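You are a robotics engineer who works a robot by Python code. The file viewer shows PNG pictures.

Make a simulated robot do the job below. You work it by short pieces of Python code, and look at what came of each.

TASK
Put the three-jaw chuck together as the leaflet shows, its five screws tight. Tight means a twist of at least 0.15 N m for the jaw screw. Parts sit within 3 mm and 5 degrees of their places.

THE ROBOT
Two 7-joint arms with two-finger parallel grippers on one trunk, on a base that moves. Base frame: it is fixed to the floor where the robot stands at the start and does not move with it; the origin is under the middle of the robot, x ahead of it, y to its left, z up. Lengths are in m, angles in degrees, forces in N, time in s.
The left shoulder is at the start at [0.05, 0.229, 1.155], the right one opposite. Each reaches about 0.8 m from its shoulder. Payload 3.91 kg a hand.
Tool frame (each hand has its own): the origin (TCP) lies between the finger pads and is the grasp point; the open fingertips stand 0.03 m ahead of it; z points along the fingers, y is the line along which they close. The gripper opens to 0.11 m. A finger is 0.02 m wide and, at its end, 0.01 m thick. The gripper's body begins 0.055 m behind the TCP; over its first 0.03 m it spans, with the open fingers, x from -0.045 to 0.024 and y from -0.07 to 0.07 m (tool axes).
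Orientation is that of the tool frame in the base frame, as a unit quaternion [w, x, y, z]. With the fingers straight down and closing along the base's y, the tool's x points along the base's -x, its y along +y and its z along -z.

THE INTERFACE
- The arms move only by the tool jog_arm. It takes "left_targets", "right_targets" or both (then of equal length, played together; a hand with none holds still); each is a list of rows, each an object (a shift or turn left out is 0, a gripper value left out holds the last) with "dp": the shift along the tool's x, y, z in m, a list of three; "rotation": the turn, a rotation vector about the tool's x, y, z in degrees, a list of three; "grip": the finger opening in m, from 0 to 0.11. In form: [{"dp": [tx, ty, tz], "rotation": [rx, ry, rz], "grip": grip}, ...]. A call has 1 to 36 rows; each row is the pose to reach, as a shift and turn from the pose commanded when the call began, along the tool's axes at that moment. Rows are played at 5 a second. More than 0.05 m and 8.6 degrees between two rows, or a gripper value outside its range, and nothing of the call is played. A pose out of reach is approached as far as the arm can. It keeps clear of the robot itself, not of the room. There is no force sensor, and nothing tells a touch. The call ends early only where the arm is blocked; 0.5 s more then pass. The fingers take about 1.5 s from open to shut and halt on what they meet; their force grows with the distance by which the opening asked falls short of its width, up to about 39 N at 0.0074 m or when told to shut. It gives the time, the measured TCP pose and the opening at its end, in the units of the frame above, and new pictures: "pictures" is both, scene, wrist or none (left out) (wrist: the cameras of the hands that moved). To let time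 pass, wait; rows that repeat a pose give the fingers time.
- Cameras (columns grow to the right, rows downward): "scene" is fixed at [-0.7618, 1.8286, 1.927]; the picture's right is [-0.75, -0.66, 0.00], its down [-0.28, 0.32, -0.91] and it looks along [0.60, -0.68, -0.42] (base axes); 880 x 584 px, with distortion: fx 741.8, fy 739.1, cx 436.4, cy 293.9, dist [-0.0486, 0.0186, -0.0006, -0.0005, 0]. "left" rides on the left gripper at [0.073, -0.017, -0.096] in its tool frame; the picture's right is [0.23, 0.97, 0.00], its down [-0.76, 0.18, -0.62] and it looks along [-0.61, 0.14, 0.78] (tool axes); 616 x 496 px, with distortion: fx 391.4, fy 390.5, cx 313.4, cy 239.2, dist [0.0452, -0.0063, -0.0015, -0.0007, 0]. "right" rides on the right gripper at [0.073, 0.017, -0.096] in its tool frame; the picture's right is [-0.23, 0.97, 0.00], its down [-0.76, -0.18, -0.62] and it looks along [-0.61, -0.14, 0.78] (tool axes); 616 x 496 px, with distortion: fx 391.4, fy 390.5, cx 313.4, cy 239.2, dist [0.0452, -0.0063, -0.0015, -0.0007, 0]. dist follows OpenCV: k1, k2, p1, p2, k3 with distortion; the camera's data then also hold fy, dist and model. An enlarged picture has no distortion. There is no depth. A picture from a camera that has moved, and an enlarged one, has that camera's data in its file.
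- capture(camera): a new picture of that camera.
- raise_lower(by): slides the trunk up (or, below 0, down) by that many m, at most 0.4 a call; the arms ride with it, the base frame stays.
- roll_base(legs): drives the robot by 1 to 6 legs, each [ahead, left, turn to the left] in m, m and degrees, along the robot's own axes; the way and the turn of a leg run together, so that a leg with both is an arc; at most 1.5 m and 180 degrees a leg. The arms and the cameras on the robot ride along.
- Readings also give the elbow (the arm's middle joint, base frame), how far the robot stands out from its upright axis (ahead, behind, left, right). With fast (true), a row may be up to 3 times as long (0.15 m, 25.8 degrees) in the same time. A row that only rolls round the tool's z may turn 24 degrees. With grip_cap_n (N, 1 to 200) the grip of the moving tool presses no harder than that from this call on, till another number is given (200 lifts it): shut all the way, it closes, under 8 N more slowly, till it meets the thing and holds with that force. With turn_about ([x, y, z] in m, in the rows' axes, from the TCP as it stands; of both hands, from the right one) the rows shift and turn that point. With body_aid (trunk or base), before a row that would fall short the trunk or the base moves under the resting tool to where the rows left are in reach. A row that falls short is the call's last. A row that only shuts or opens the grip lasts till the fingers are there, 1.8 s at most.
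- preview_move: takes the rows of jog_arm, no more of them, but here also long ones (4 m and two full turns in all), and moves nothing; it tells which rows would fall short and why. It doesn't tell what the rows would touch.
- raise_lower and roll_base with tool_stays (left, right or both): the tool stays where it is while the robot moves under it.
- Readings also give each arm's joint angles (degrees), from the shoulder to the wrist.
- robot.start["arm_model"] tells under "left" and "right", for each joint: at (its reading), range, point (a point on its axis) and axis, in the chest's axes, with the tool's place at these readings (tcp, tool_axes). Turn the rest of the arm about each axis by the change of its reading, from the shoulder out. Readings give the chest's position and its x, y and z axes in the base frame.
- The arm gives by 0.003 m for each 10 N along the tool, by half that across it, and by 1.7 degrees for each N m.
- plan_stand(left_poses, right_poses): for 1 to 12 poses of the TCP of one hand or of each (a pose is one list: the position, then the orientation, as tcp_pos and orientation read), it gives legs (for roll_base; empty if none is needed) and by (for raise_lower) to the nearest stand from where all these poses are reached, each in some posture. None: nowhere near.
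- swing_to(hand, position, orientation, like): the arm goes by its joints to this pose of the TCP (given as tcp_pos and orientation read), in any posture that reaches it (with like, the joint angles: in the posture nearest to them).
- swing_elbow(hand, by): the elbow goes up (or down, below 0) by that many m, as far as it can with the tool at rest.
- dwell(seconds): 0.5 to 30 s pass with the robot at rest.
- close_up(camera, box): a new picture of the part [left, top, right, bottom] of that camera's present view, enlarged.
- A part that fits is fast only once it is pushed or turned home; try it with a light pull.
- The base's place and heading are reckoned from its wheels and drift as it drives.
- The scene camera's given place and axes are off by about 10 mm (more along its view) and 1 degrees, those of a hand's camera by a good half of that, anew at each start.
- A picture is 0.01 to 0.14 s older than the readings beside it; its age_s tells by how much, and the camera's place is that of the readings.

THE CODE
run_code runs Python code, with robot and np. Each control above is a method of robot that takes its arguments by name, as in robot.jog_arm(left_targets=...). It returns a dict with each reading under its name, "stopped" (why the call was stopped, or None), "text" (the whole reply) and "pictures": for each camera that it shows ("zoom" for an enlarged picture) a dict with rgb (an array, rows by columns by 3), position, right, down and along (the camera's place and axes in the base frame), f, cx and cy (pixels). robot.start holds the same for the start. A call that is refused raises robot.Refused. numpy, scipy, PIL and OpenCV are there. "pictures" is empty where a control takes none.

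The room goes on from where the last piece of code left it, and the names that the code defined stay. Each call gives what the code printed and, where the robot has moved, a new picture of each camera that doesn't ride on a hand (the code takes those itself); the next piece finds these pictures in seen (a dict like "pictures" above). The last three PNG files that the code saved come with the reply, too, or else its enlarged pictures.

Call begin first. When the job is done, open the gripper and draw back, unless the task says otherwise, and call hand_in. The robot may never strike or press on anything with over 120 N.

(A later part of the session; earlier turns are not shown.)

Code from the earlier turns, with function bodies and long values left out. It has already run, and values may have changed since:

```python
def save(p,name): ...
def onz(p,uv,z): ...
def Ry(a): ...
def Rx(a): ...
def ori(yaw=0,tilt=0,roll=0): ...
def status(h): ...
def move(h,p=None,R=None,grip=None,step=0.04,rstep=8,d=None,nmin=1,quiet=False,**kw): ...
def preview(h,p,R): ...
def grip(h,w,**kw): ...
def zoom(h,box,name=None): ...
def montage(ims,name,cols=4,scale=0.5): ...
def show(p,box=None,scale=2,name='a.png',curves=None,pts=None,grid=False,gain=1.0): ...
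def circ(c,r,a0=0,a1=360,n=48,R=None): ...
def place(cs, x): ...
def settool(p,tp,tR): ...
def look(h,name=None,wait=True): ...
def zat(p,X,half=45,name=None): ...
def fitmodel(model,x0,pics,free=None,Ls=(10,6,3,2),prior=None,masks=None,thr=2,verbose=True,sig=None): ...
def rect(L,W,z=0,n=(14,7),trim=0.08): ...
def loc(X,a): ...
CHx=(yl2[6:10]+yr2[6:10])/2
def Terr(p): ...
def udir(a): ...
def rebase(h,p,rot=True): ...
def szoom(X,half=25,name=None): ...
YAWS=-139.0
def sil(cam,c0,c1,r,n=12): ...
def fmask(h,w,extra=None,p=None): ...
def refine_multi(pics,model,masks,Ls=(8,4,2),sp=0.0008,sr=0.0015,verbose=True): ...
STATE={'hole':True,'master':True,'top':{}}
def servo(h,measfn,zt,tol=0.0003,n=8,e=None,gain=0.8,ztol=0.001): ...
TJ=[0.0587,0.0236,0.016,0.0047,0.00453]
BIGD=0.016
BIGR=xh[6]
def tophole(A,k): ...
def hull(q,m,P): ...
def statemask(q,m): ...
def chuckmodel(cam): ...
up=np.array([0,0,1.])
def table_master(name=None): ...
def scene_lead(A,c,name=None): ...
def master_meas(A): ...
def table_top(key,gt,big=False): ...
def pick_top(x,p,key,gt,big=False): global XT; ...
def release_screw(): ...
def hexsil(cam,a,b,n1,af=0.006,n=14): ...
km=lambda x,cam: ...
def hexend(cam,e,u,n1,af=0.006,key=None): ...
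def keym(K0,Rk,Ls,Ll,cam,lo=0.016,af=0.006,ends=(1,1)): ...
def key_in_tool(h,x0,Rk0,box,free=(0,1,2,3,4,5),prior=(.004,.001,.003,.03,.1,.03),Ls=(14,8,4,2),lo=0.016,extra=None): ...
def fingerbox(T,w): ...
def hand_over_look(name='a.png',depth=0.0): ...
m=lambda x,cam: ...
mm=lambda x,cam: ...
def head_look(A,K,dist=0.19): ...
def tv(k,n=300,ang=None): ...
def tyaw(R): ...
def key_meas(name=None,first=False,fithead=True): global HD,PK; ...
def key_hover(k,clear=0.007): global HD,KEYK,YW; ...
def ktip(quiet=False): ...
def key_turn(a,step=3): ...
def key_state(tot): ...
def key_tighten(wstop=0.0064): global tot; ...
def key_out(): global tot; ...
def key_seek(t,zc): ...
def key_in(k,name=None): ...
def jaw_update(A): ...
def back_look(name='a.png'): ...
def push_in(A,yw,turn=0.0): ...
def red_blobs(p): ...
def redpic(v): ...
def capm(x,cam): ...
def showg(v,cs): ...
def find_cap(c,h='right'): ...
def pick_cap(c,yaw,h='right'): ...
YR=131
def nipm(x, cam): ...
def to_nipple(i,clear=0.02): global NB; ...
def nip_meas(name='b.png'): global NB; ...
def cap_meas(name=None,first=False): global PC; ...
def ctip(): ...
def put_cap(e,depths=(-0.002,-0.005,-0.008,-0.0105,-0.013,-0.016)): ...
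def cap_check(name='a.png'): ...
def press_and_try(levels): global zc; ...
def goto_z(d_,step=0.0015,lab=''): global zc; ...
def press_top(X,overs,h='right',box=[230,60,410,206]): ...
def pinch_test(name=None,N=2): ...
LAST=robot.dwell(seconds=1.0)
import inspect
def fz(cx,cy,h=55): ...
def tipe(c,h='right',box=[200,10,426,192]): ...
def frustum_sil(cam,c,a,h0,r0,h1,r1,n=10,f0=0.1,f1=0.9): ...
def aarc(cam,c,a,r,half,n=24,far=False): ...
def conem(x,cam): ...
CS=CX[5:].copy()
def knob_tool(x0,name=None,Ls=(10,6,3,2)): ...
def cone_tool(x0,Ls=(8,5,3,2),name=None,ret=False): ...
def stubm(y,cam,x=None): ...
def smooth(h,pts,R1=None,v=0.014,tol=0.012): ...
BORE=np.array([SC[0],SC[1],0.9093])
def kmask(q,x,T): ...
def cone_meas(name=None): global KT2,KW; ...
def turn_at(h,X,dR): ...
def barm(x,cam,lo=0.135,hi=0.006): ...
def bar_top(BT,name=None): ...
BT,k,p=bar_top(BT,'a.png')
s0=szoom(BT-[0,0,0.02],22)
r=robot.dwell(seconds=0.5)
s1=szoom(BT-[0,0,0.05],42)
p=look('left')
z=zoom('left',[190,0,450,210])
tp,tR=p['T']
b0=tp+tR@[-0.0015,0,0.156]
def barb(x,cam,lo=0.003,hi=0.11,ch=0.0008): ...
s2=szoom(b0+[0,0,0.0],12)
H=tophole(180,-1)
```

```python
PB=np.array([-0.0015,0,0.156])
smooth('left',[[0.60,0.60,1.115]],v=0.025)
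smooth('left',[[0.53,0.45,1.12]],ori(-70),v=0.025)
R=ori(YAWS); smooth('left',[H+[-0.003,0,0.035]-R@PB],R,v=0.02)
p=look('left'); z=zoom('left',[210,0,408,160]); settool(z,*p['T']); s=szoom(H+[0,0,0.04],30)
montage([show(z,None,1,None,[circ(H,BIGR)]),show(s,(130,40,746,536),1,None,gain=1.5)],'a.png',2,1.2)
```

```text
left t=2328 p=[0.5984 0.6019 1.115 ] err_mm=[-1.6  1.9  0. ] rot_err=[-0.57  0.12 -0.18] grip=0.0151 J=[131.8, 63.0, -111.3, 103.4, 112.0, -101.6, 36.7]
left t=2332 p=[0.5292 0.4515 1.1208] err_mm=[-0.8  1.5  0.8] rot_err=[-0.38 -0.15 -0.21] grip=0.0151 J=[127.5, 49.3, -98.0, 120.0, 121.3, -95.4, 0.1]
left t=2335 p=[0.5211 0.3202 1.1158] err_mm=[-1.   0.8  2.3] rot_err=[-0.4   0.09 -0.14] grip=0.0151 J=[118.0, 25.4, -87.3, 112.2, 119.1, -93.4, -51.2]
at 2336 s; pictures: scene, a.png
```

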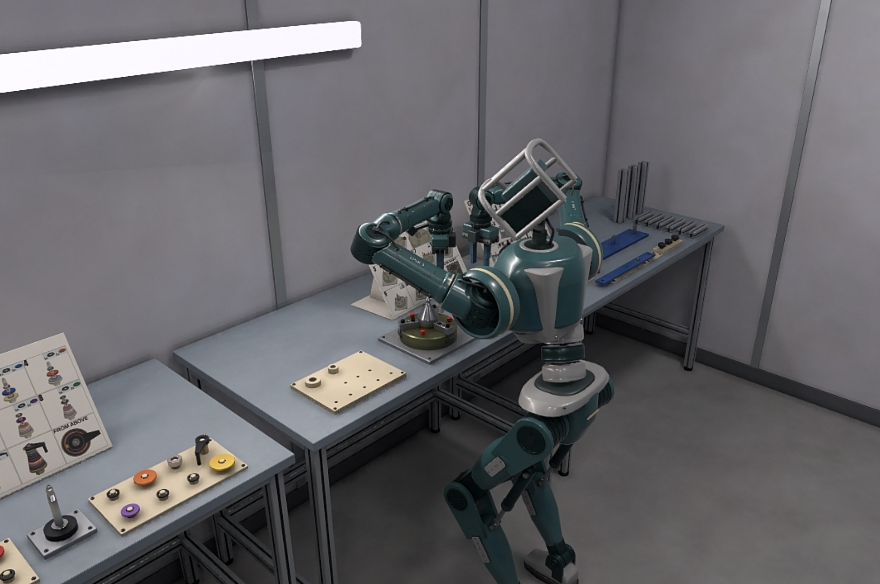

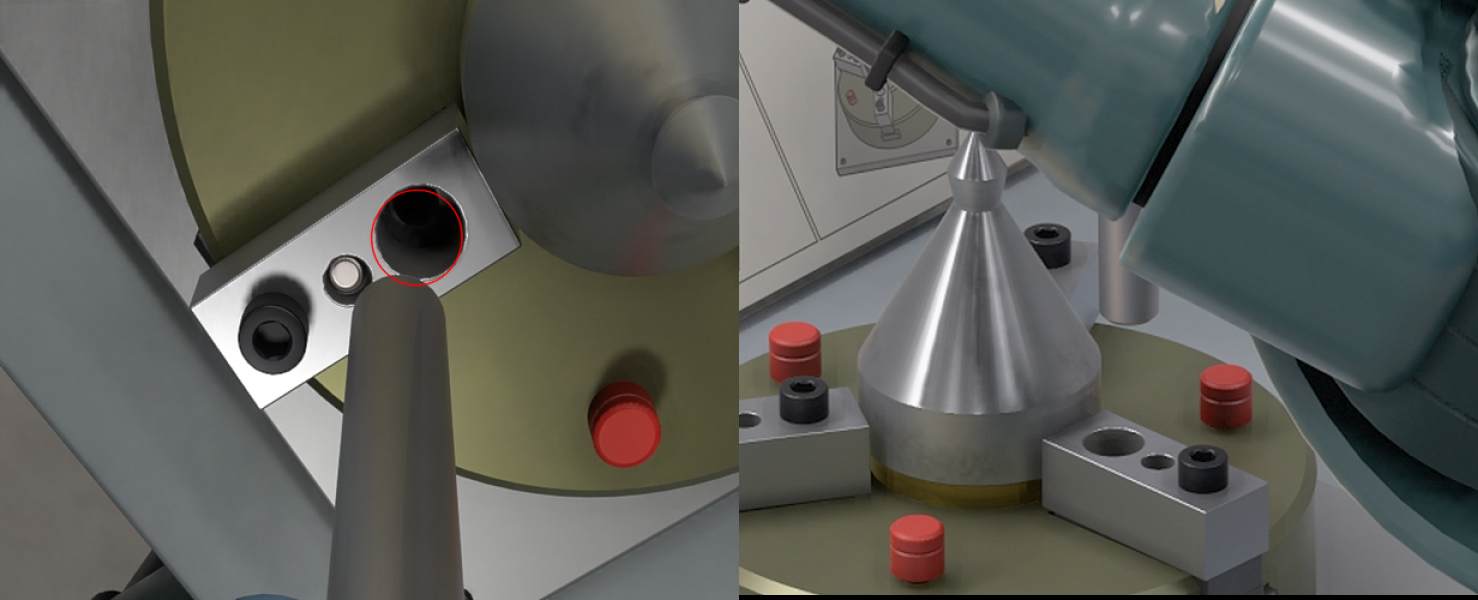

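```python
def barb2(x,cam):
    c=np.array(x[:3]); a=np.array([x[3],x[4],1.]); a/=np.linalg.norm(a)
    zlo=max(0.003,H[2]+0.002-c[2])
    if cam.get('hand')=='scene':
        cs=sil(cam,c+a*zlo,c+a*(zlo+0.03),0.00795,14)
        if c[2]>H[2]-0.001: cs+=[aarc(cam,c,a,0.0066,45,12)]
        return cs
    cs=sil(cam,c+a*(zlo+0.004),c+a*0.115,0.00795,30)
    if c[2]>H[2]-0.001: cs+=[aarc(cam,c+a*0.0015,a,0.00795,65,16)]
    return cs
AB=np.array([0,0,-1.])
def bar_meas(name=None,first=False):
    global PB,AB,H
    p=look('left'); z=zoom('left',[225,20,399,160]); settool(z,*p['T']); s=szoom(H+[0,0,0.018],14)
    tp,tR=p['T']; c0=tp+tR@PB; a0=tR@AB
    def bm(q):
        m=np.zeros(q['rgb'].shape[:2],np.uint8); hull(q,m,np.vstack([circ(c0,0.0092),circ(c0+a0*0.12,0.0092)])); return m
    def jm(x,cam):
        cs=[circ([0,0,0],TJ[4],n=24),circ([-BIGD,0,0],BIGR,n=40)]+[c_+[-0.001,0,0] for c_ in rect(TJ[0],TJ[1])]
        return place(cs,x)
    xj=STATE['top'][180]
    xs_=fitmodel(lambda x,c:jm(x,c)[:2],xj,[s],free=[0,1],Ls=(6,3,2),masks=[statemask(s,bm(s))],verbose=False)
    xw_=fitmodel(jm,xs_,[z],free=[0,1],Ls=(16,10,6,3,2),masks=[statemask(z,bm(z))],verbose=False)
    d=xs_[:3]-xw_[:3]
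    for q in (p,z): settool(q,tp+d,tR)
    tp=tp+d; c0=c0+d; H=xs_[:3]-BIGD*udir(xs_[3])
    x0=np.r_[c0,a0[0]/a0[2],a0[1]/a0[2]]
    x=fitmodel(barb2,x0,[z,s],Ls=(14,8,5,3,2) if first else (6,3,2),masks=[fmask('left',LAST['left_grip_width'],None,z),None],prior=[.002]*3+[.01]*2 if first else [.0005]*3+[.003]*2,verbose=first)
    if first:
        PB=tR.T@(x[:3]-tp); a=np.array([x[3],x[4],1.]); AB=tR.T@a/np.linalg.norm(a); print('PB',np.round(PB*1000,2),AB)
    e=x[:3]-H
    print('end vs hole',np.round(e*1000,2),'by tool',np.round((c0-H)*1000,2),'lean',np.round(np.degrees(x[3:5]),2),'jaw r',round(loc(xs_[:3],180)[0]*1000,2),'err',Terr(p)[0])
    if name: montage([show(z,None,1,None,barb2(x,z)+jm(xs_,z),gain=1.3),show(s,(130,40,746,536),1,None,barb2(x,s)+jm(xs_,s)[:2],gain=1.5)],name,2,1.2)
    global BX; BX=x
    return e
move('left',d=[0.003,-0.0005,-0.024],step=0.006)
e=bar_meas('a.png',True)
```

```text
left t=2337 p=[0.5242 0.3202 1.092 ] err_mm=[-0.9  1.3  2.5] rot_err=[-0.4   0.09 -0.14] grip=0.0151 J=[116.5, 25.5, -89.7, 113.8, 116.6, -90.6, -51.0]
fit: n 99 median px 0.42 inl 0.8
PB [ -0.78  -0.28 152.87] [-0.0201  0.0048 -0.9998]
end vs hole [-1.8  -0.93 15.85] by tool [-2.17 -1.63 12.72] lean [-0.64 -0.54] jaw r 64.13 err [-2.38  0.26  1.71]
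at 2338 s; pictures: scene, a.png
```

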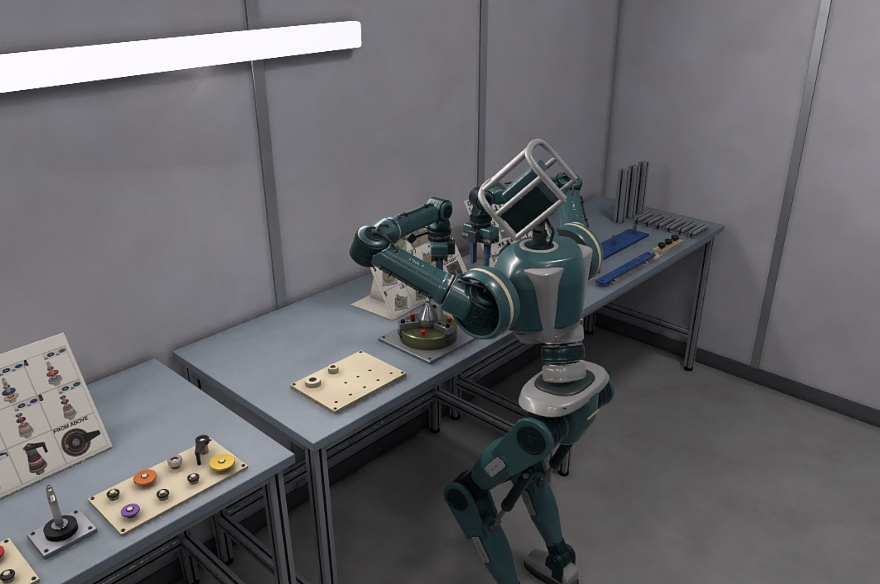

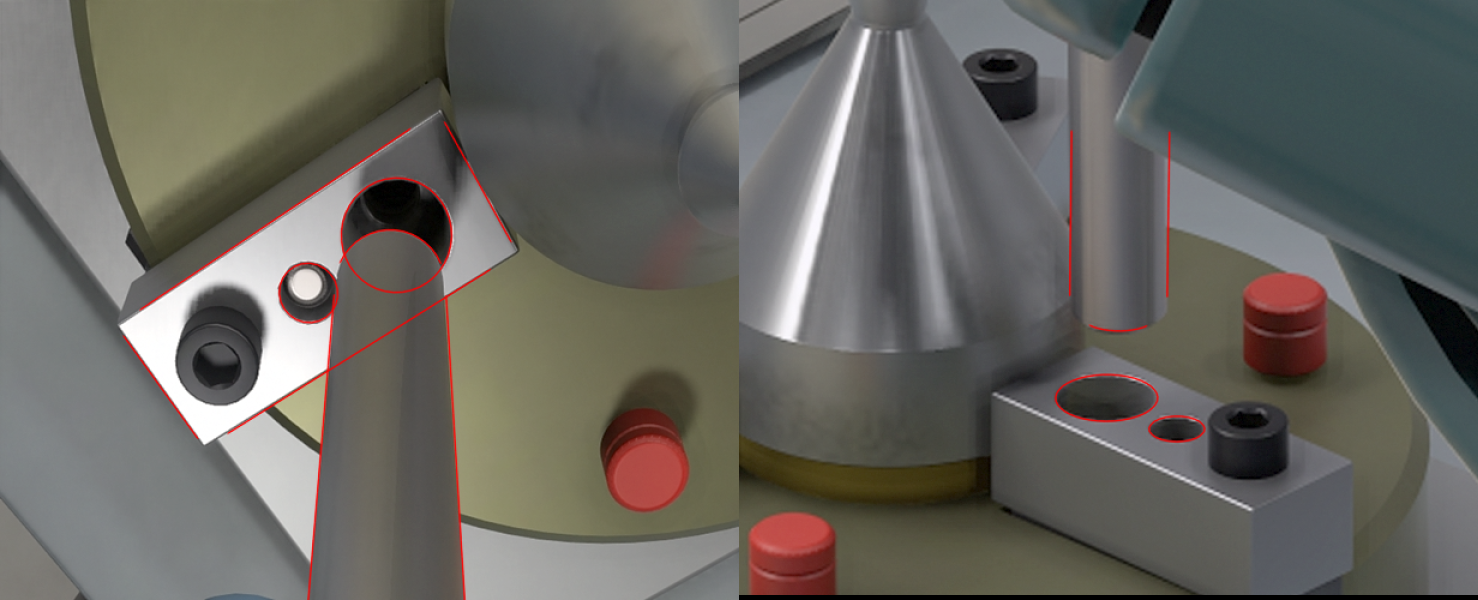

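```python
def barb2(x,cam):
    c=np.array(x[:3]); a=np.array([x[3],x[4],1.]); a/=np.linalg.norm(a)
    zlo=max(0.003,H[2]+0.002-c[2])
    if cam.get('hand')=='scene':
        cs=sil(cam,c+a*zlo,c+a*(H[2]+0.040-c[2]),0.00795,14)
        cs+=[aarc(cam,c,a,0.0066,45,12)] if BVIS else []
        return cs
    cs=sil(cam,c+a*(zlo+0.004),c+a*0.115,0.00795,30)
    if BVIS: cs+=[aarc(cam,c+a*0.0015,a,0.00795,65,16)]
    return cs
BVIS=True; AB=np.array([0,0.005,-1.])
move('left',d=[0.0016,0.0008,-0.010],step=0.003)
e=bar_meas('a.png',True)
```

```text
left t=2339 p=[0.5258 0.3198 1.0807] err_mm=[-0.9  0.1  1.2] rot_err=[-0.4   0.09 -0.14] grip=0.0151 J=[115.3, 25.7, -90.5, 114.6, 115.1, -89.7, -50.7]
fit: n 102 median px 0.31 inl 0.77
PB [ -1.    -0.38 153.25] [ 0.0005 -0.0004 -1.    ]
end vs hole [-0.7  -0.37  4.47] by tool [-0.47 -0.3   4.85] lean [0.07 0.45] jaw r 64.07 err [-2.56  0.01  0.71]
at 2339 s; pictures: scene, a.png
```

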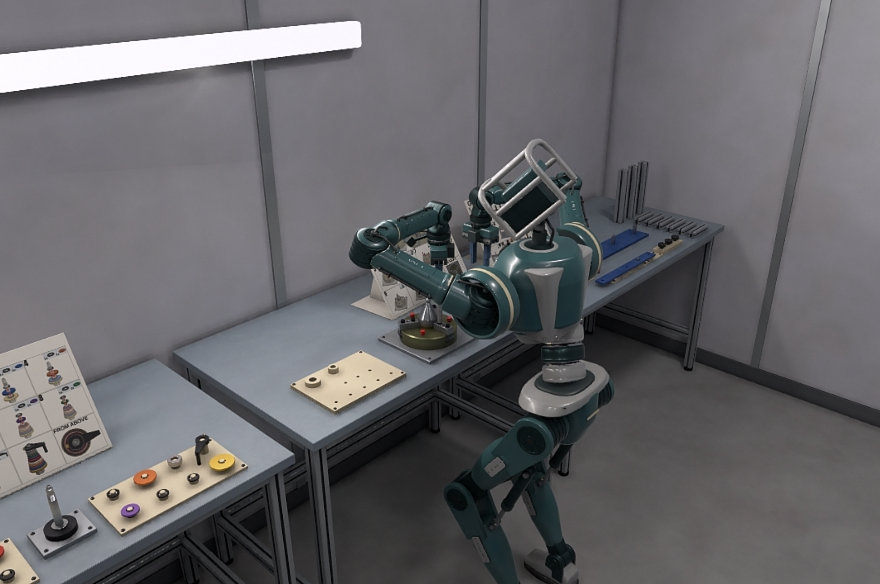

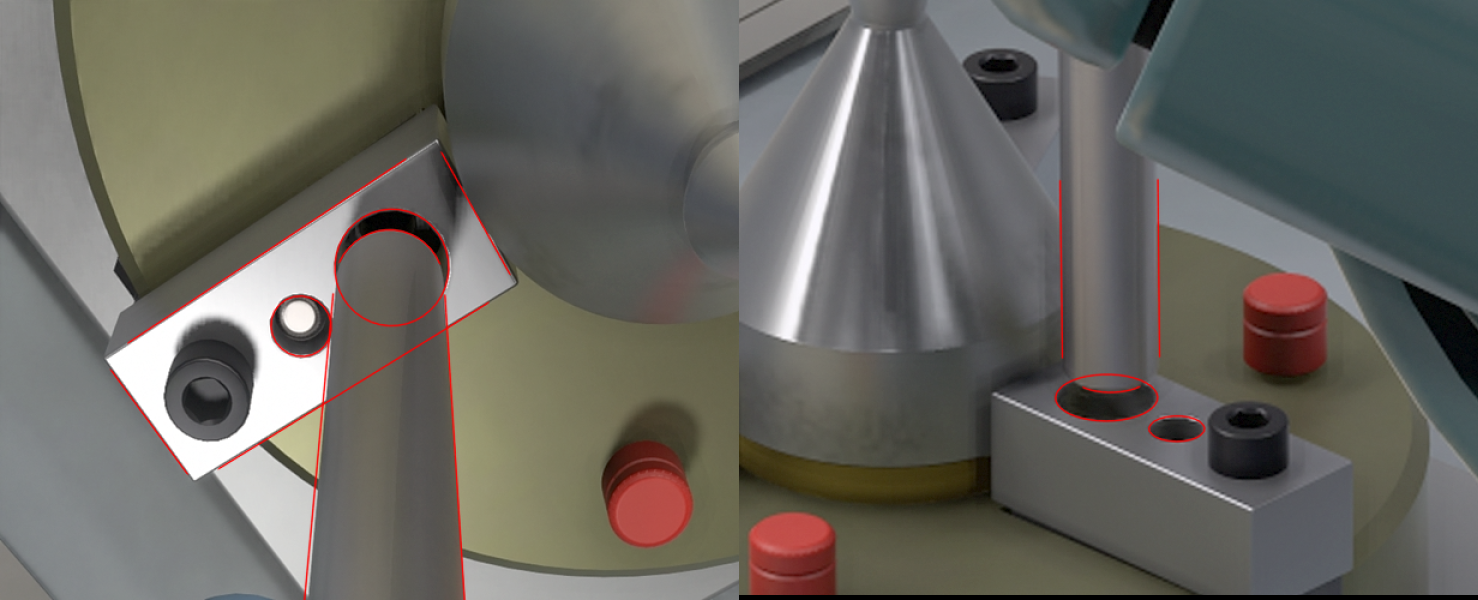

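```python
turn_at('left',BX[:3]+[0.0025,0,0],Rx(0.35))
e=bar_meas()
e=servo('left',bar_meas,0.002,e=e,tol=0.0005,n=6,gain=0.6)
e=bar_meas('a.png')
```

```text
end vs hole [-0.5  -0.18  5.42] by tool [-0.51 -0.23  5.34] lean [ 0.01 -0.06] jaw r 64.06 err [-2.55 -0.32  1.58]
end vs hole [-0.34  1.3   1.95] by tool [-0.45  1.25  1.79] lean [-0.7  -1.21] jaw r 63.96 err [-2.53  1.27  1.45]
end vs hole [-0.41 -0.13  2.26] by tool [-0.39 -0.12  2.35] lean [-0.11 -0.24] jaw r 63.99 err [-2.97  0.45  2.01]
end vs hole [-0.4  -0.05  2.26] by tool [-0.39 -0.03  2.35] lean [-0.12 -0.23] jaw r 64.0 err [-2.96  0.54  2.01]
at 2343 s; pictures: scene, a.png
```

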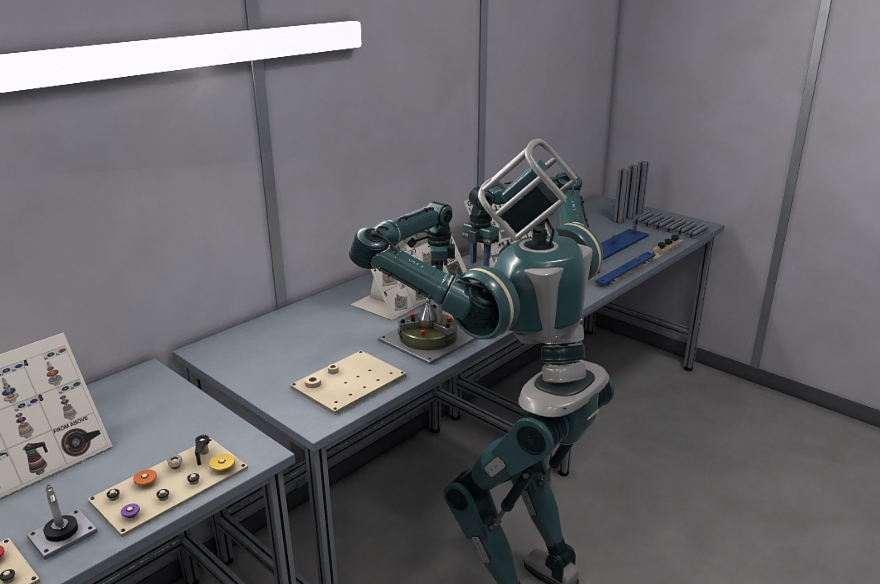

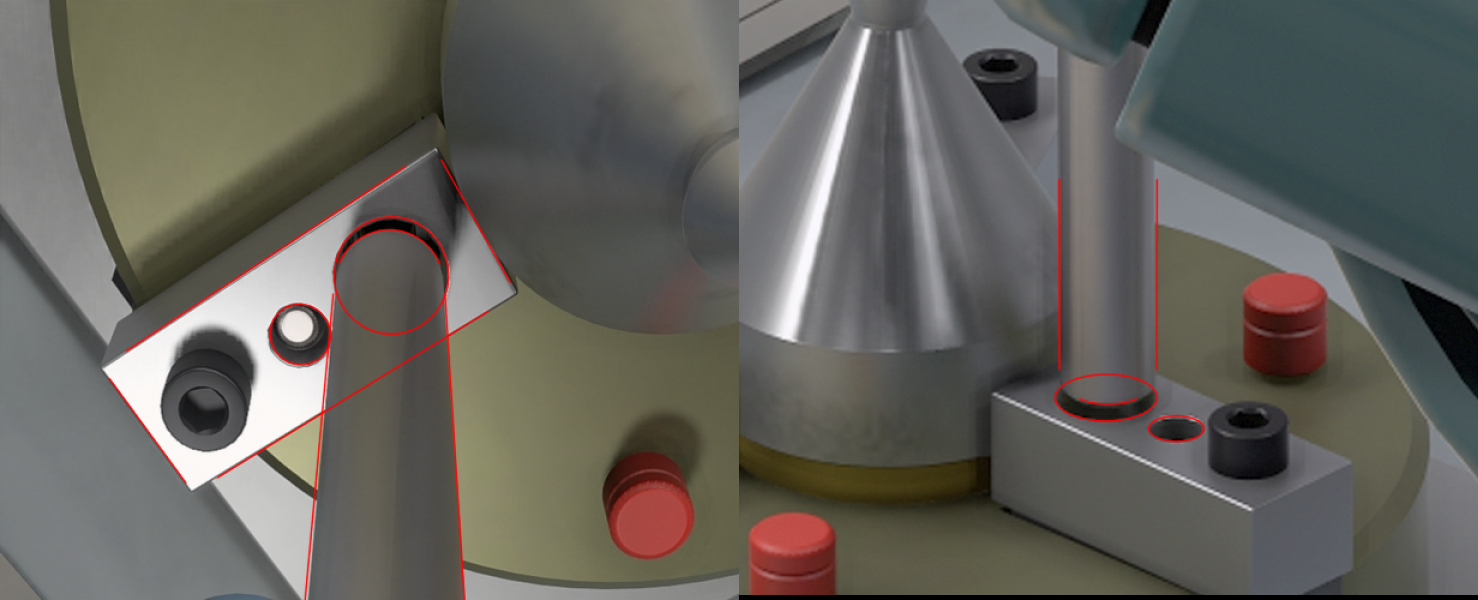

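```python
zc=e[2]; BVIS=False
for d_ in (-0.003,-0.008,-0.013,-0.018):
    move('left',d=[-e[0]*0.6,-e[1]*0.5,d_-zc],step=0.0015,quiet=True,tol=0.014); zc=d_; print(d_,end=' '); e=bar_meas('a.png')
    if e[2]-d_>0.003: break
```

```text
-0.003 end vs hole [-0.55 -0.14 -4.29] by tool [-0.49 -0.29 -4.29] lean [ 0.02 -0.18] jaw r 64.04 err [-3.23  0.54  0.63]
-0.008 end vs hole [-0.08 -0.11 -8.72] by tool [ 0.08 -0.26 -8.72] lean [ 0.15 -0.55] jaw r 64.08 err [-2.45  0.55  1.2 ]
-0.013 end vs hole [  0.05   0.34 -13.86] by tool [  0.22   0.27 -13.86] lean [-0.09 -0.38] jaw r 64.05 err [-2.93  1.42  1.06]
-0.018 end vs hole [  0.09   0.25 -18.26] by tool [  0.23   0.04 -18.26] lean [ 0.11 -0.47] jaw r 63.87 err [-2.2   0.96  1.66]
at 2349 s; pictures: scene, a.png
```

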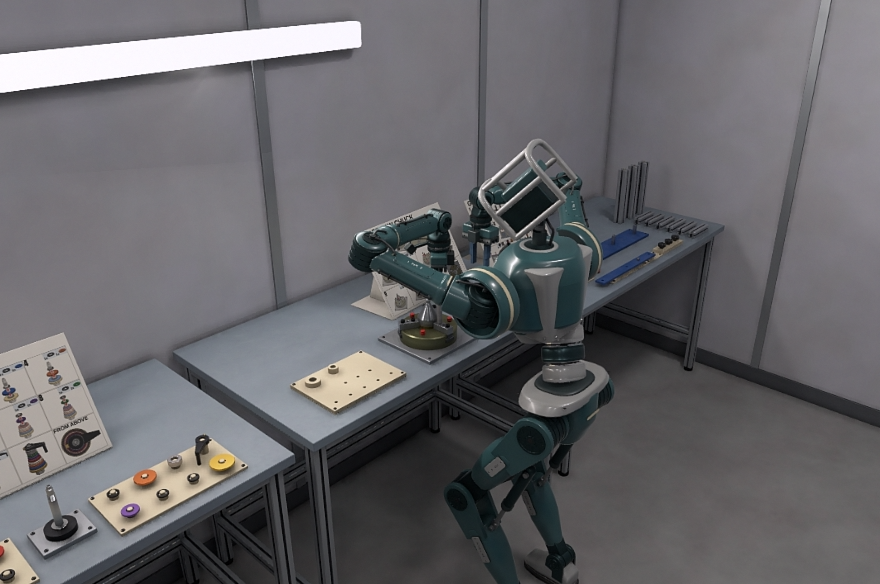

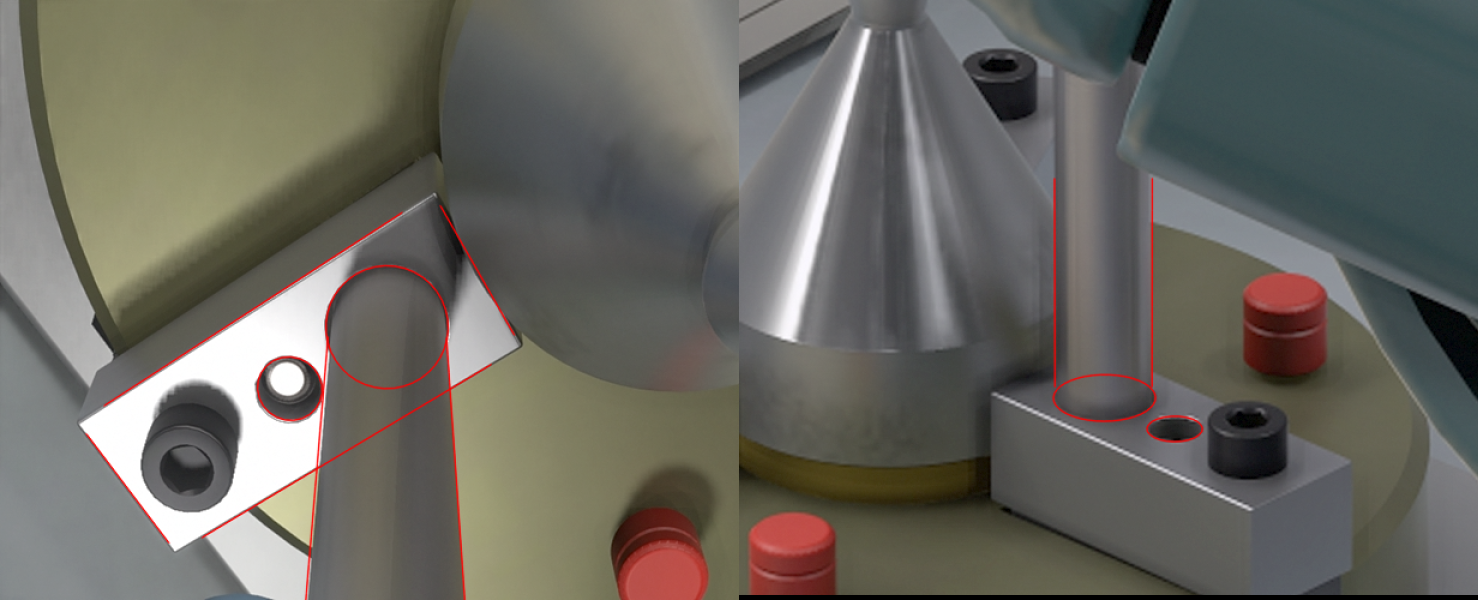

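```python
for d_ in (-0.0215,-0.025,-0.030):
    move('left',d=[0,0,d_-zc],step=0.0015,quiet=True,tol=0.016); zc=d_; robot.dwell(seconds=0.5); print(d_,end=' '); e=bar_meas('a.png')
move('left',d=[0,0,-0.0215-zc],step=0.002,quiet=True,tol=0.016); zc=-0.0215; e=bar_meas()
```

```text
-0.0215 end vs hole [ -0.07   0.36 -20.1 ] by tool [ -0.18  -0.26 -20.1 ] lean [ 0.03 -0.29] jaw r 63.86 err [-3.08  0.64  3.32]
-0.025 end vs hole [ -0.08   0.35 -20.1 ] by tool [ -0.15  -0.31 -20.1 ] lean [-0.07 -0.3 ] jaw r 63.89 err [-3.38  0.73  6.82]
-0.03 end vs hole [ -0.19   0.07 -19.51] by tool [  0.24  -0.37 -19.51] lean [ 0.19 -0.19] jaw r 63.87 err [-3.    0.41 12.41]
end vs hole [ -0.01   0.3  -19.72] by tool [  0.2   -0.48 -19.72] lean [ 0.01 -0.41] jaw r 63.82 err [-2.98  0.41  3.7 ]
at 2357 s; pictures: scene, a.png
```

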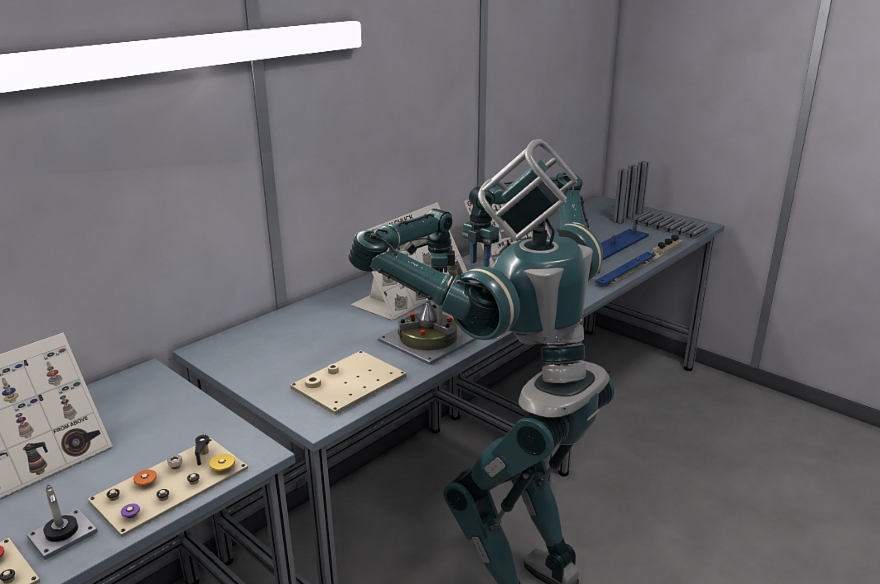

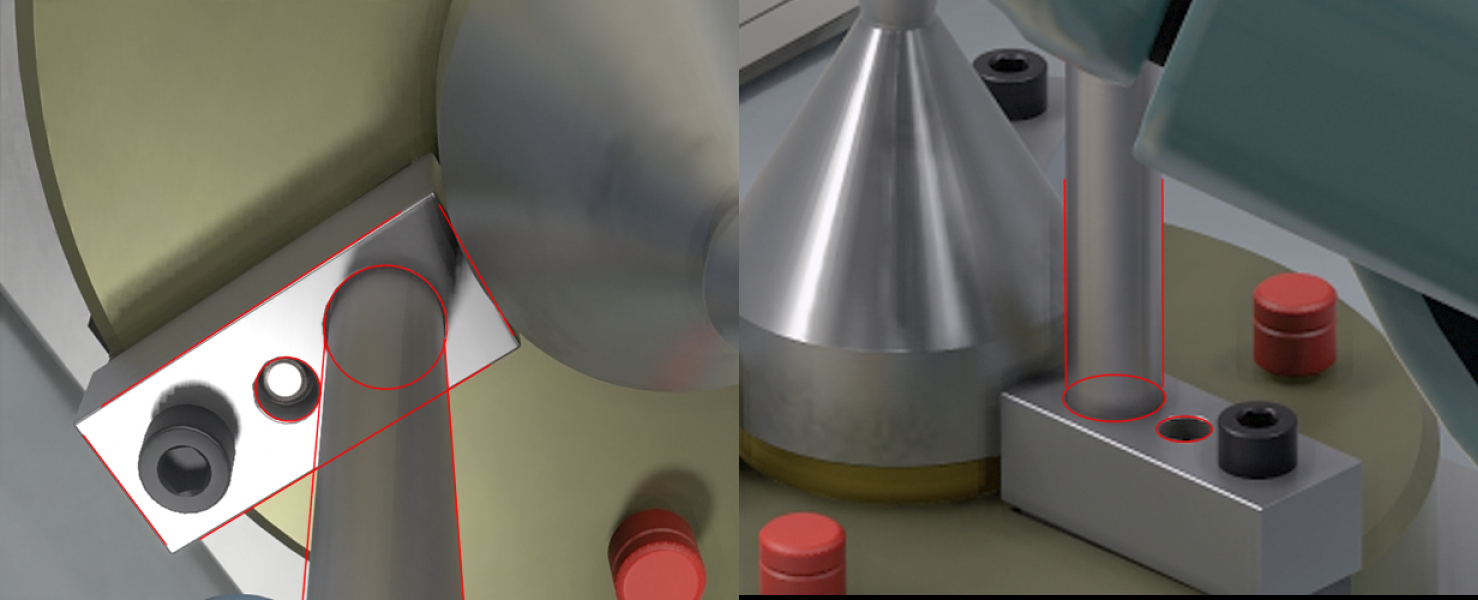

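```python
move('left',d=[0,0,0.001],quiet=True,tol=0.016)
grip('left',0.045,tol=0.012); move('left',d=[0,0,0.075],step=0.008,tol=0.012)
p=look('left'); rebase('left',p)
move('left',[0.55,0.36,1.17],ori(YAWS),quiet=True)
move('left',[0.60,0.50,1.18],ori(-60),quiet=True)
move('left',[0.63,0.57,1.18],ori(-2),quiet=True); print(status('left'))
s=szoom(BORE+[-0.01,0,0.05],42,'a.png')
```

```text
left t=2358 p=[0.5268 0.3187 1.0554] err_mm=[-1.   0.6  2. ] rot_err=[-0.2  -0.07 -0.14] grip=0.0447 J=[113.4, 25.1, -92.9, 115.9, 112.1, -87.4, -49.7]
left t=2360 p=[0.5269 0.3189 1.1311] err_mm=[-0.9  0.8  2.7] rot_err=[-0.2  -0.07 -0.14] grip=0.0447 J=[119.5, 24.4, -86.9, 109.2, 120.4, -95.3, -52.6]
left t=2366 p=[0.6322 0.5707 1.1799] err_mm=[ 2.2  0.7 -0.1] rot_err=[-0.11  0.    0.28] grip=0.0447 J=[134.0, 50.9, -109.4, 90.1, 117.2, -105.6, 36.2]
at 2366 s; pictures: scene, a.png
```

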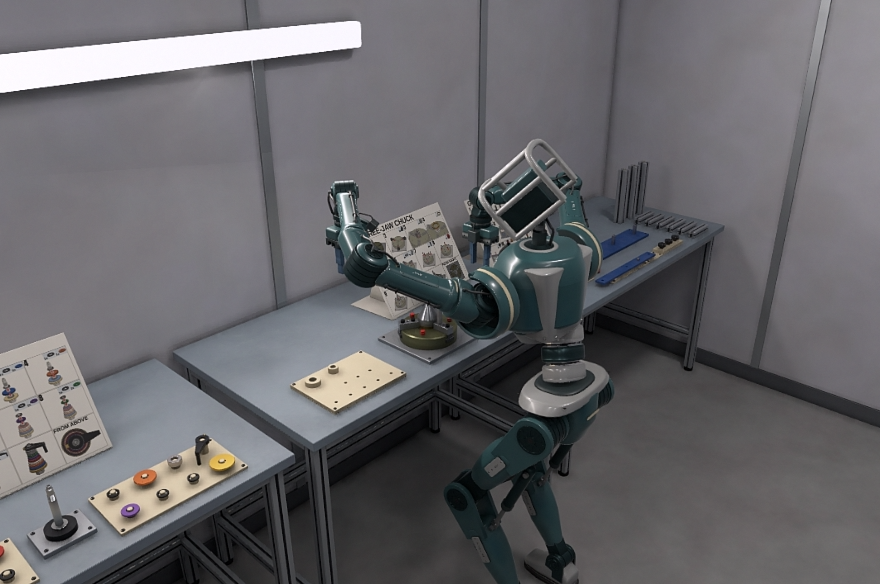

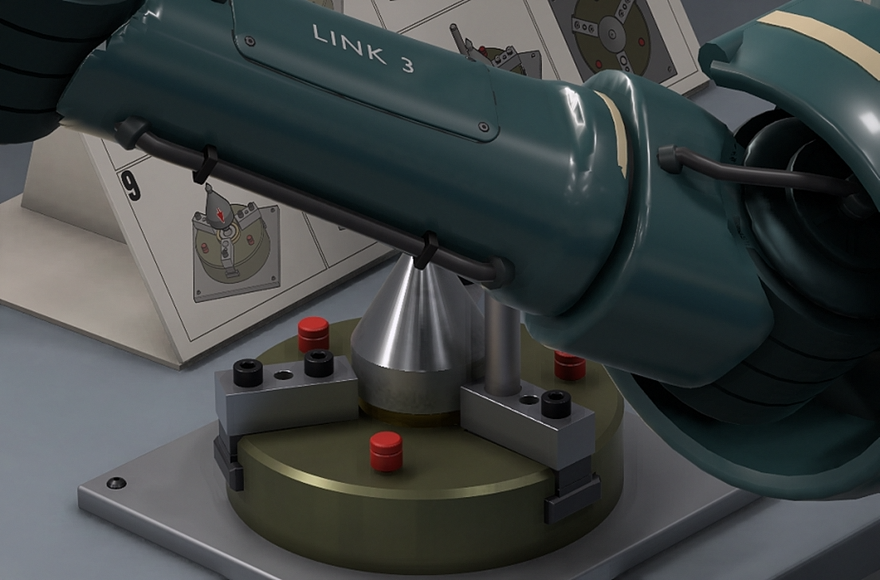

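```python
robot.swing_elbow(hand='left',by=0.05)
move('right',[0.56,0.12,1.08],ori(85,25),grip=0.10,quiet=True); print(status('right'))
p1=look('right'); z1=zat(p1,BORE+[-0.01,0,0.045],125)
save((255*(z1['rgb'][::-1,::-1]/255.)**(1/1.3)).astype(np.uint8),'a.png')
move('right',[0.56,0.14,1.16],ori(100,0),quiet=True)
move('right',[0.575,0.335,1.15],ori(YR,0),quiet=True); print(status('right'))
p2=look('right'); z2=zat(p2,BORE,115); show(z2,None,1.5,'b.png',gain=1.2)
s=szoom(BORE+[-0.01,0,0.03],34,'c.png')
```

```text
right t=2368 p=[0.5609 0.1191 1.0792] err_mm=[ 0.9 -0.9 -0.8] rot_err=[ 0.25 -0.13 -0.09] grip=0.0999 J=[117.7, 60.9, -99.3, 122.4, 119.3, -72.3, -24.4]
right t=2372 p=[0.5725 0.3339 1.1479] err_mm=[-2.5 -1.1 -2.1] rot_err=[-0.2  -0.16 -0.13] grip=0.0999 J=[123.0, 4.4, -92.5, 83.8, 122.5, -93.9, -50.9]
at 2372 s; pictures: scene, a.png, b.png, c.png
```

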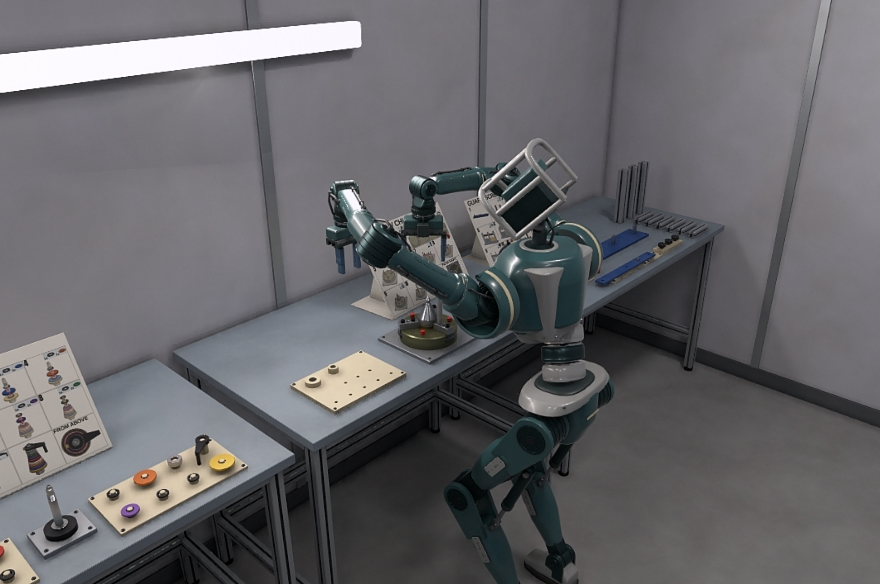

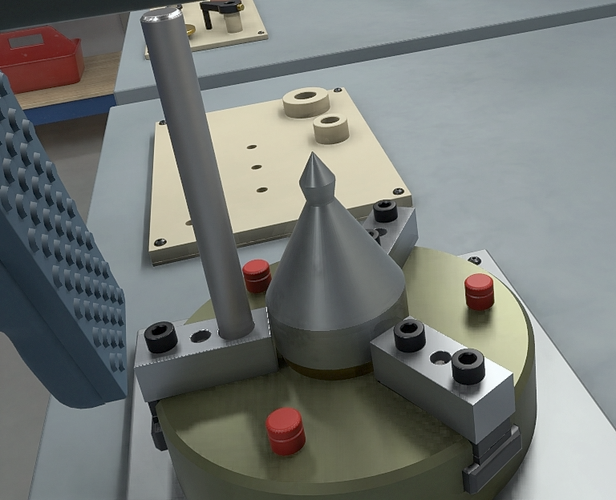

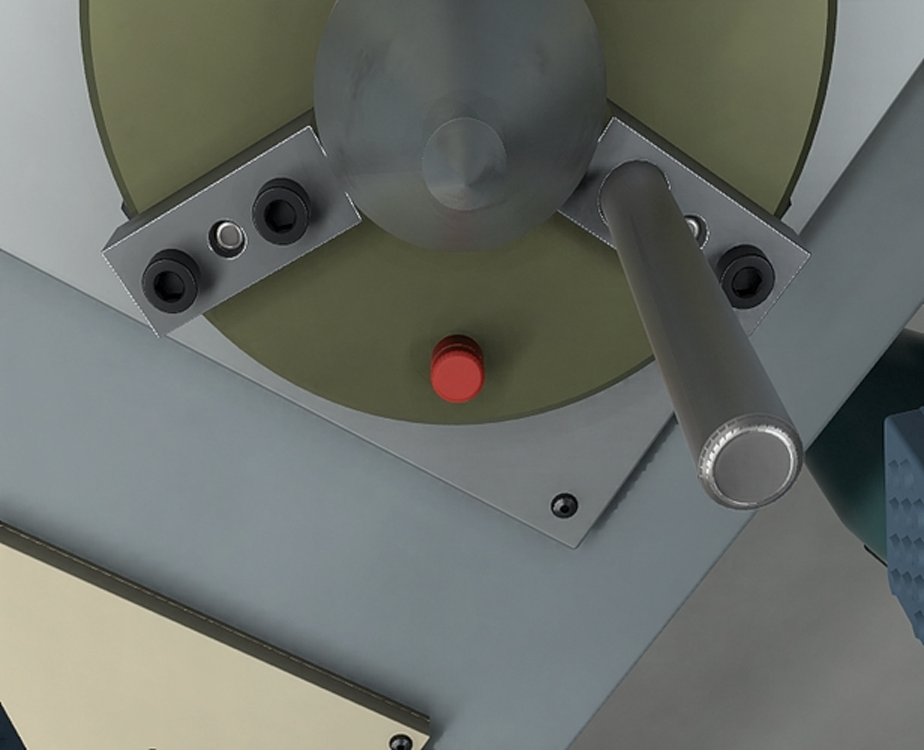

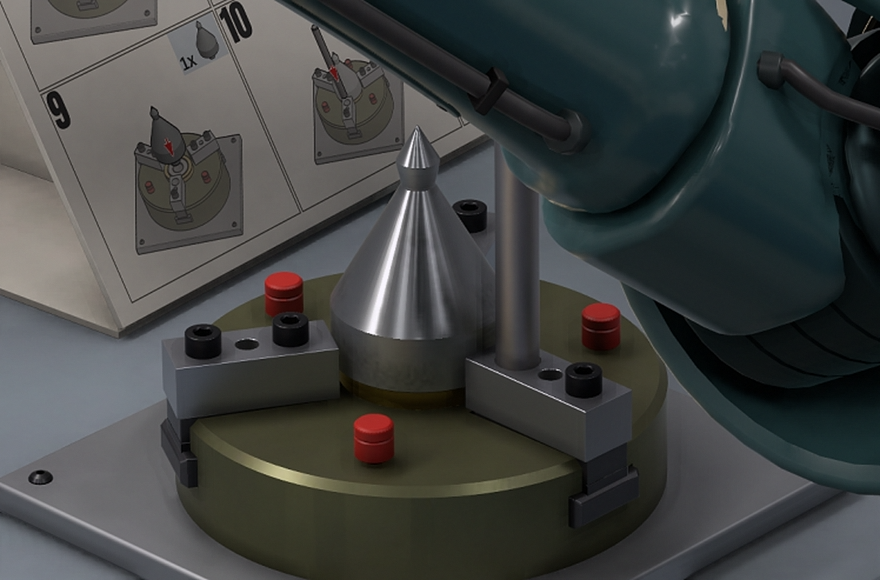

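```python
move('right',[0.612,0.288,1.15],ori(YR,0),quiet=True)
p3=look('right'); z3=zat(p3,BORE,125); s=szoom(BORE+[-0.01,0,0.03],34)
def cover(q):
    m=fmask('right',LAST['right_grip_width'],None,q) if q.get('hand')!='scene' else np.zeros(q['rgb'].shape[:2],np.uint8)
    hull(q,m,np.vstack([circ(BORE,0.034),circ(BORE+0.021*up,0.034),circ(BORE+0.077*up,0.009),[BORE+0.092*up]]))
    hull(q,m,np.vstack([circ(H,0.0095),circ(H+0.147*up,0.012)])); return statemask(q,m)
refine_multi([p3,z3],chuckmodel,[cover(p3),cover(z3)])
cs=[]
for A in (60,180,-60):
    tm=lambda x,cam: place([circ([0,0,0],TJ[4],n=24)]+[c_+[-0.001,0,0] for c_ in rect(TJ[0],TJ[1])],x)
    x=fitmodel(tm,STATE['top'][A],[z3],free=[0,1,3],Ls=(6,4,2),masks=[cover(z3)],verbose=False); cs+=tm(x,z3)
    print('jaw',A,np.round(loc(x[:3],A)*1000,2),'yaw',round(x[3]-A-CHx[3],2))
bm=lambda x,cam: sil(cam,x[:3]+0.004*np.r_[x[3:5],1],x[:3]+(0.135 if cam.get('hand')!='scene' else 0.045)*np.r_[x[3:5],1],0.00795,30)
refine_multi([p1,z1],chuckmodel,[cover(p1),cover(z1)])
xb=fitmodel(bm,np.r_[H,0,0],[z3,z1,s],free=[0,1,3,4],Ls=(8,5,3,2)); print('bar',np.round((xb[:3]-H)*1000,2),'lean',np.degrees(xb[3:]))
xc=fitmodel(conem,np.r_[BORE+[0,0,0.0006],0,0,CS],[z3,s],free=[0,1,2,3,4],Ls=(6,3,2)); print('cone',np.round((xc[:3]-CHx[:3])*1000,2),np.degrees(xc[3:5]))
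show(z3,None,1.6,'a.png',cs+bm(xb,z3)+conem(xc,z3),gain=1.2);
```

```text
refine [-0.91 -0.53  1.13 -0.61  0.07  0.5 ] n [147, 178] med 0.18
jaw 60 [63.98 -0.7  20.92] yaw -2.14
jaw 180 [63.25  0.61 21.03] yaw -1.56
jaw -60 [63.84  0.34 21.07] yaw -1.95
refine [-0.72 -1.22  0.26 -0.2   0.64 -0.47] n [139, 122] med 0.15
fit: n 177 median px 0.37 inl 0.91
bar [ 0.61 -0.58  0.  ] lean [-0.1584  0.1297]
fit: n 215 median px 0.12 inl 0.94
cone [-0.29  0.1   8.76] [-0.121   0.0575]
at 2373 s; pictures: scene, a.png
```

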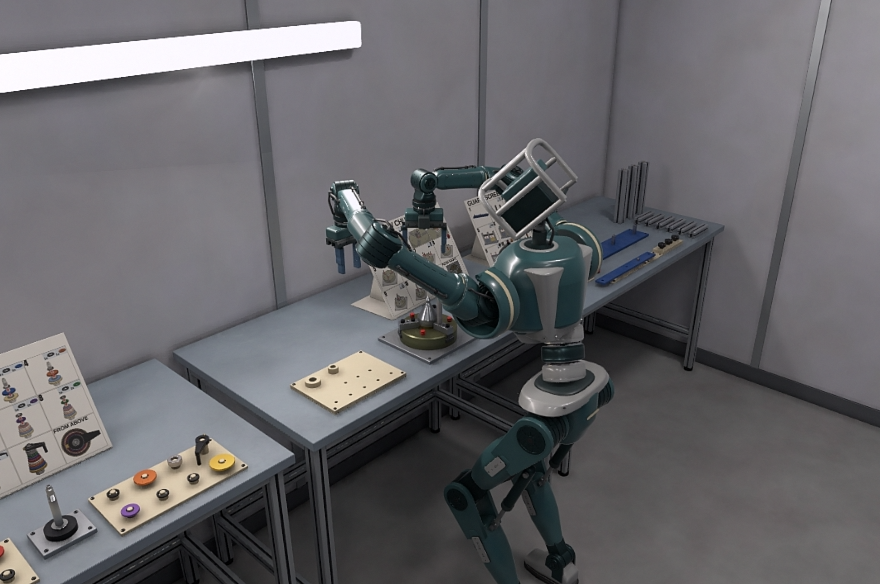

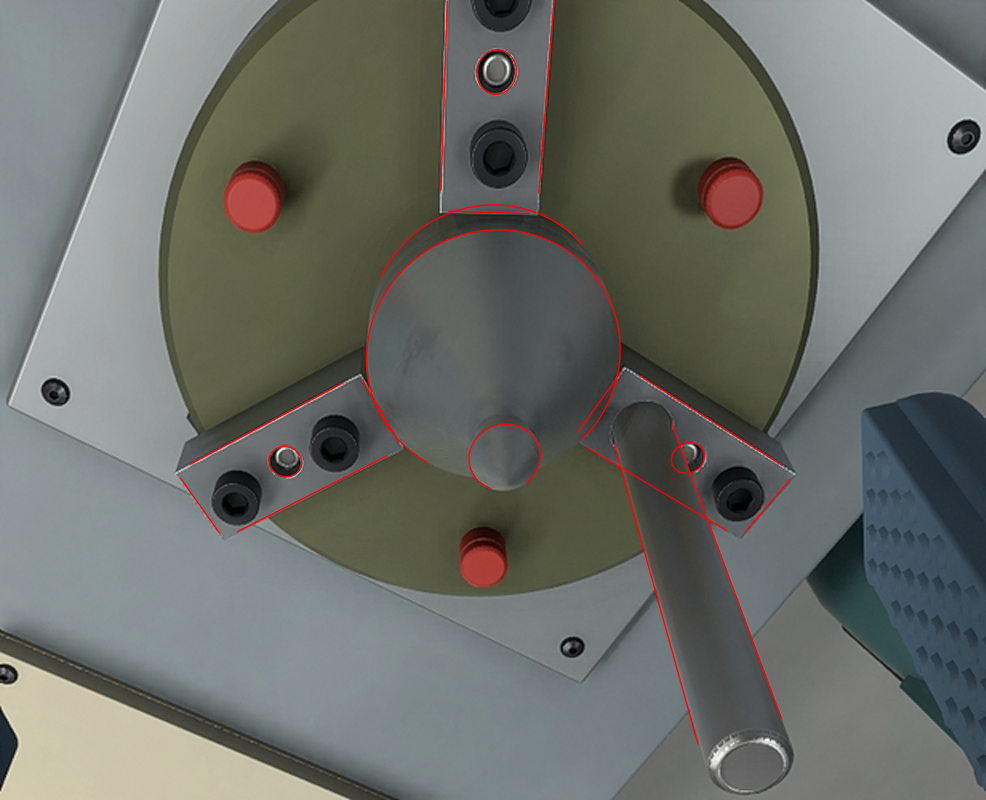

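```python
move('right',[0.58,0.12,1.16],ori(90,0),quiet=True)
move('right',[0.56,-0.03,1.17],ori(10,0),grip=0.10,quiet=True); print(status('right'))
grip('left',0.10,quiet=True)
robot.dwell(seconds=5)
p=look('right'); save((255*(p['rgb'][::-1,::-1]/255.)**(1/1.2)).astype(np.uint8),'a.png')
s=szoom(BORE+[-0.01,0,0.03],34,'b.png'); print(status('left'))
```

```text
right t=2378 p=[ 0.5603 -0.0315  1.1686] err_mm=[ 0.3 -1.5 -1.4] rot_err=[ 0.48 -0.19 -0.13] grip=0.0999 J=[143.6, 62.4, -113.6, 107.5, 120.2, -106.3, 35.0]
left t=2384 p=[0.6319 0.5708 1.1801] err_mm=[1.9 0.8 0.1] rot_err=[-0.11  0.12  0.17] grip=0.1002 J=[148.6, 45.1, -132.1, 90.2, 127.5, -95.6, 29.6]
at 2384 s; pictures: scene, a.png, b.png
```

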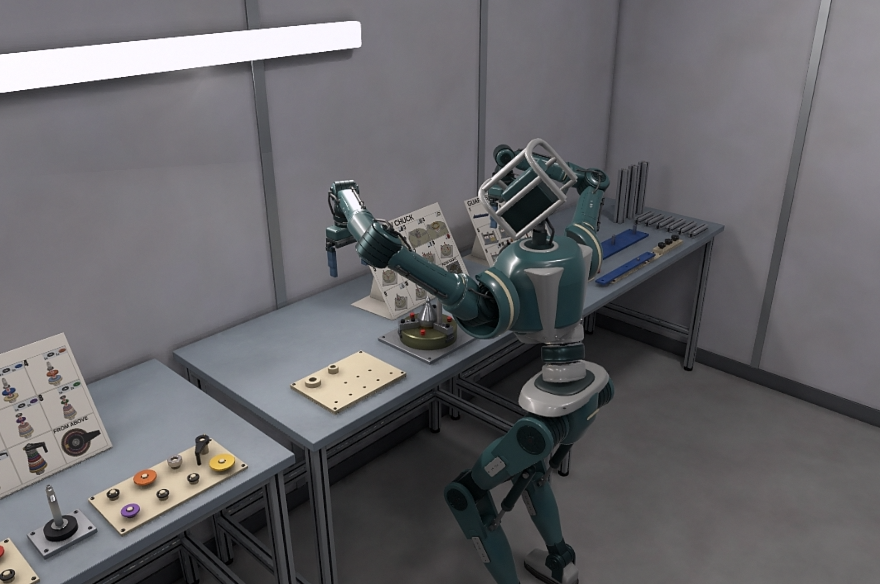

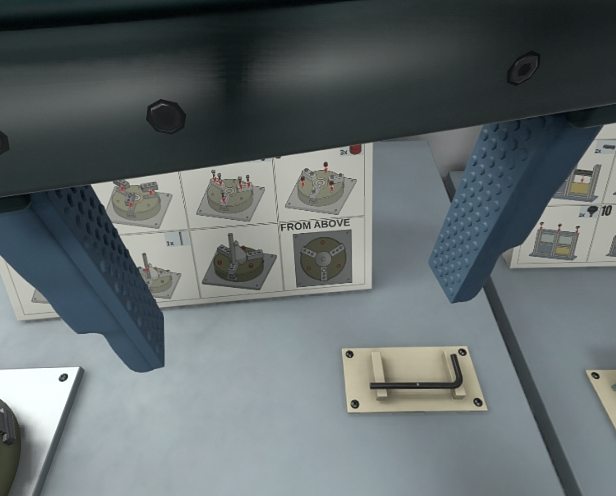

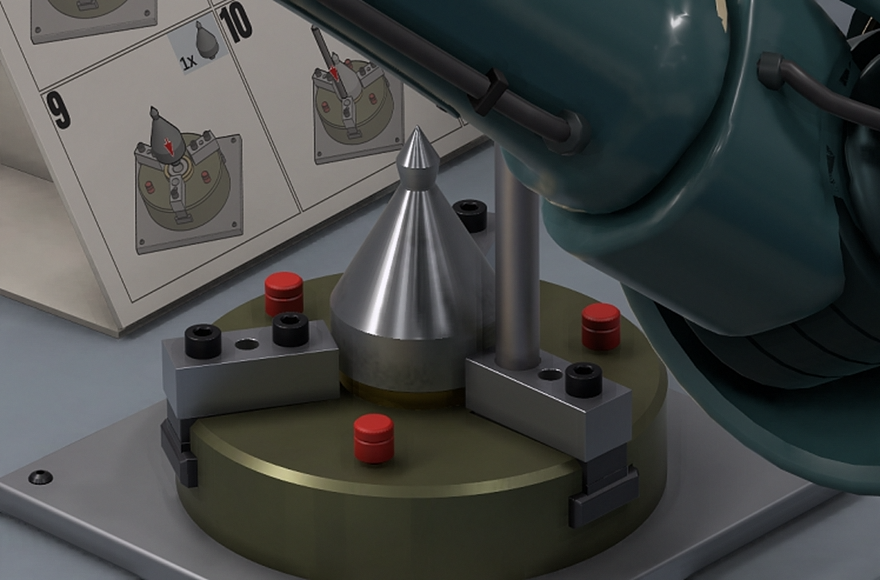

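Request:
hand_in()

```text
Handed in.
```

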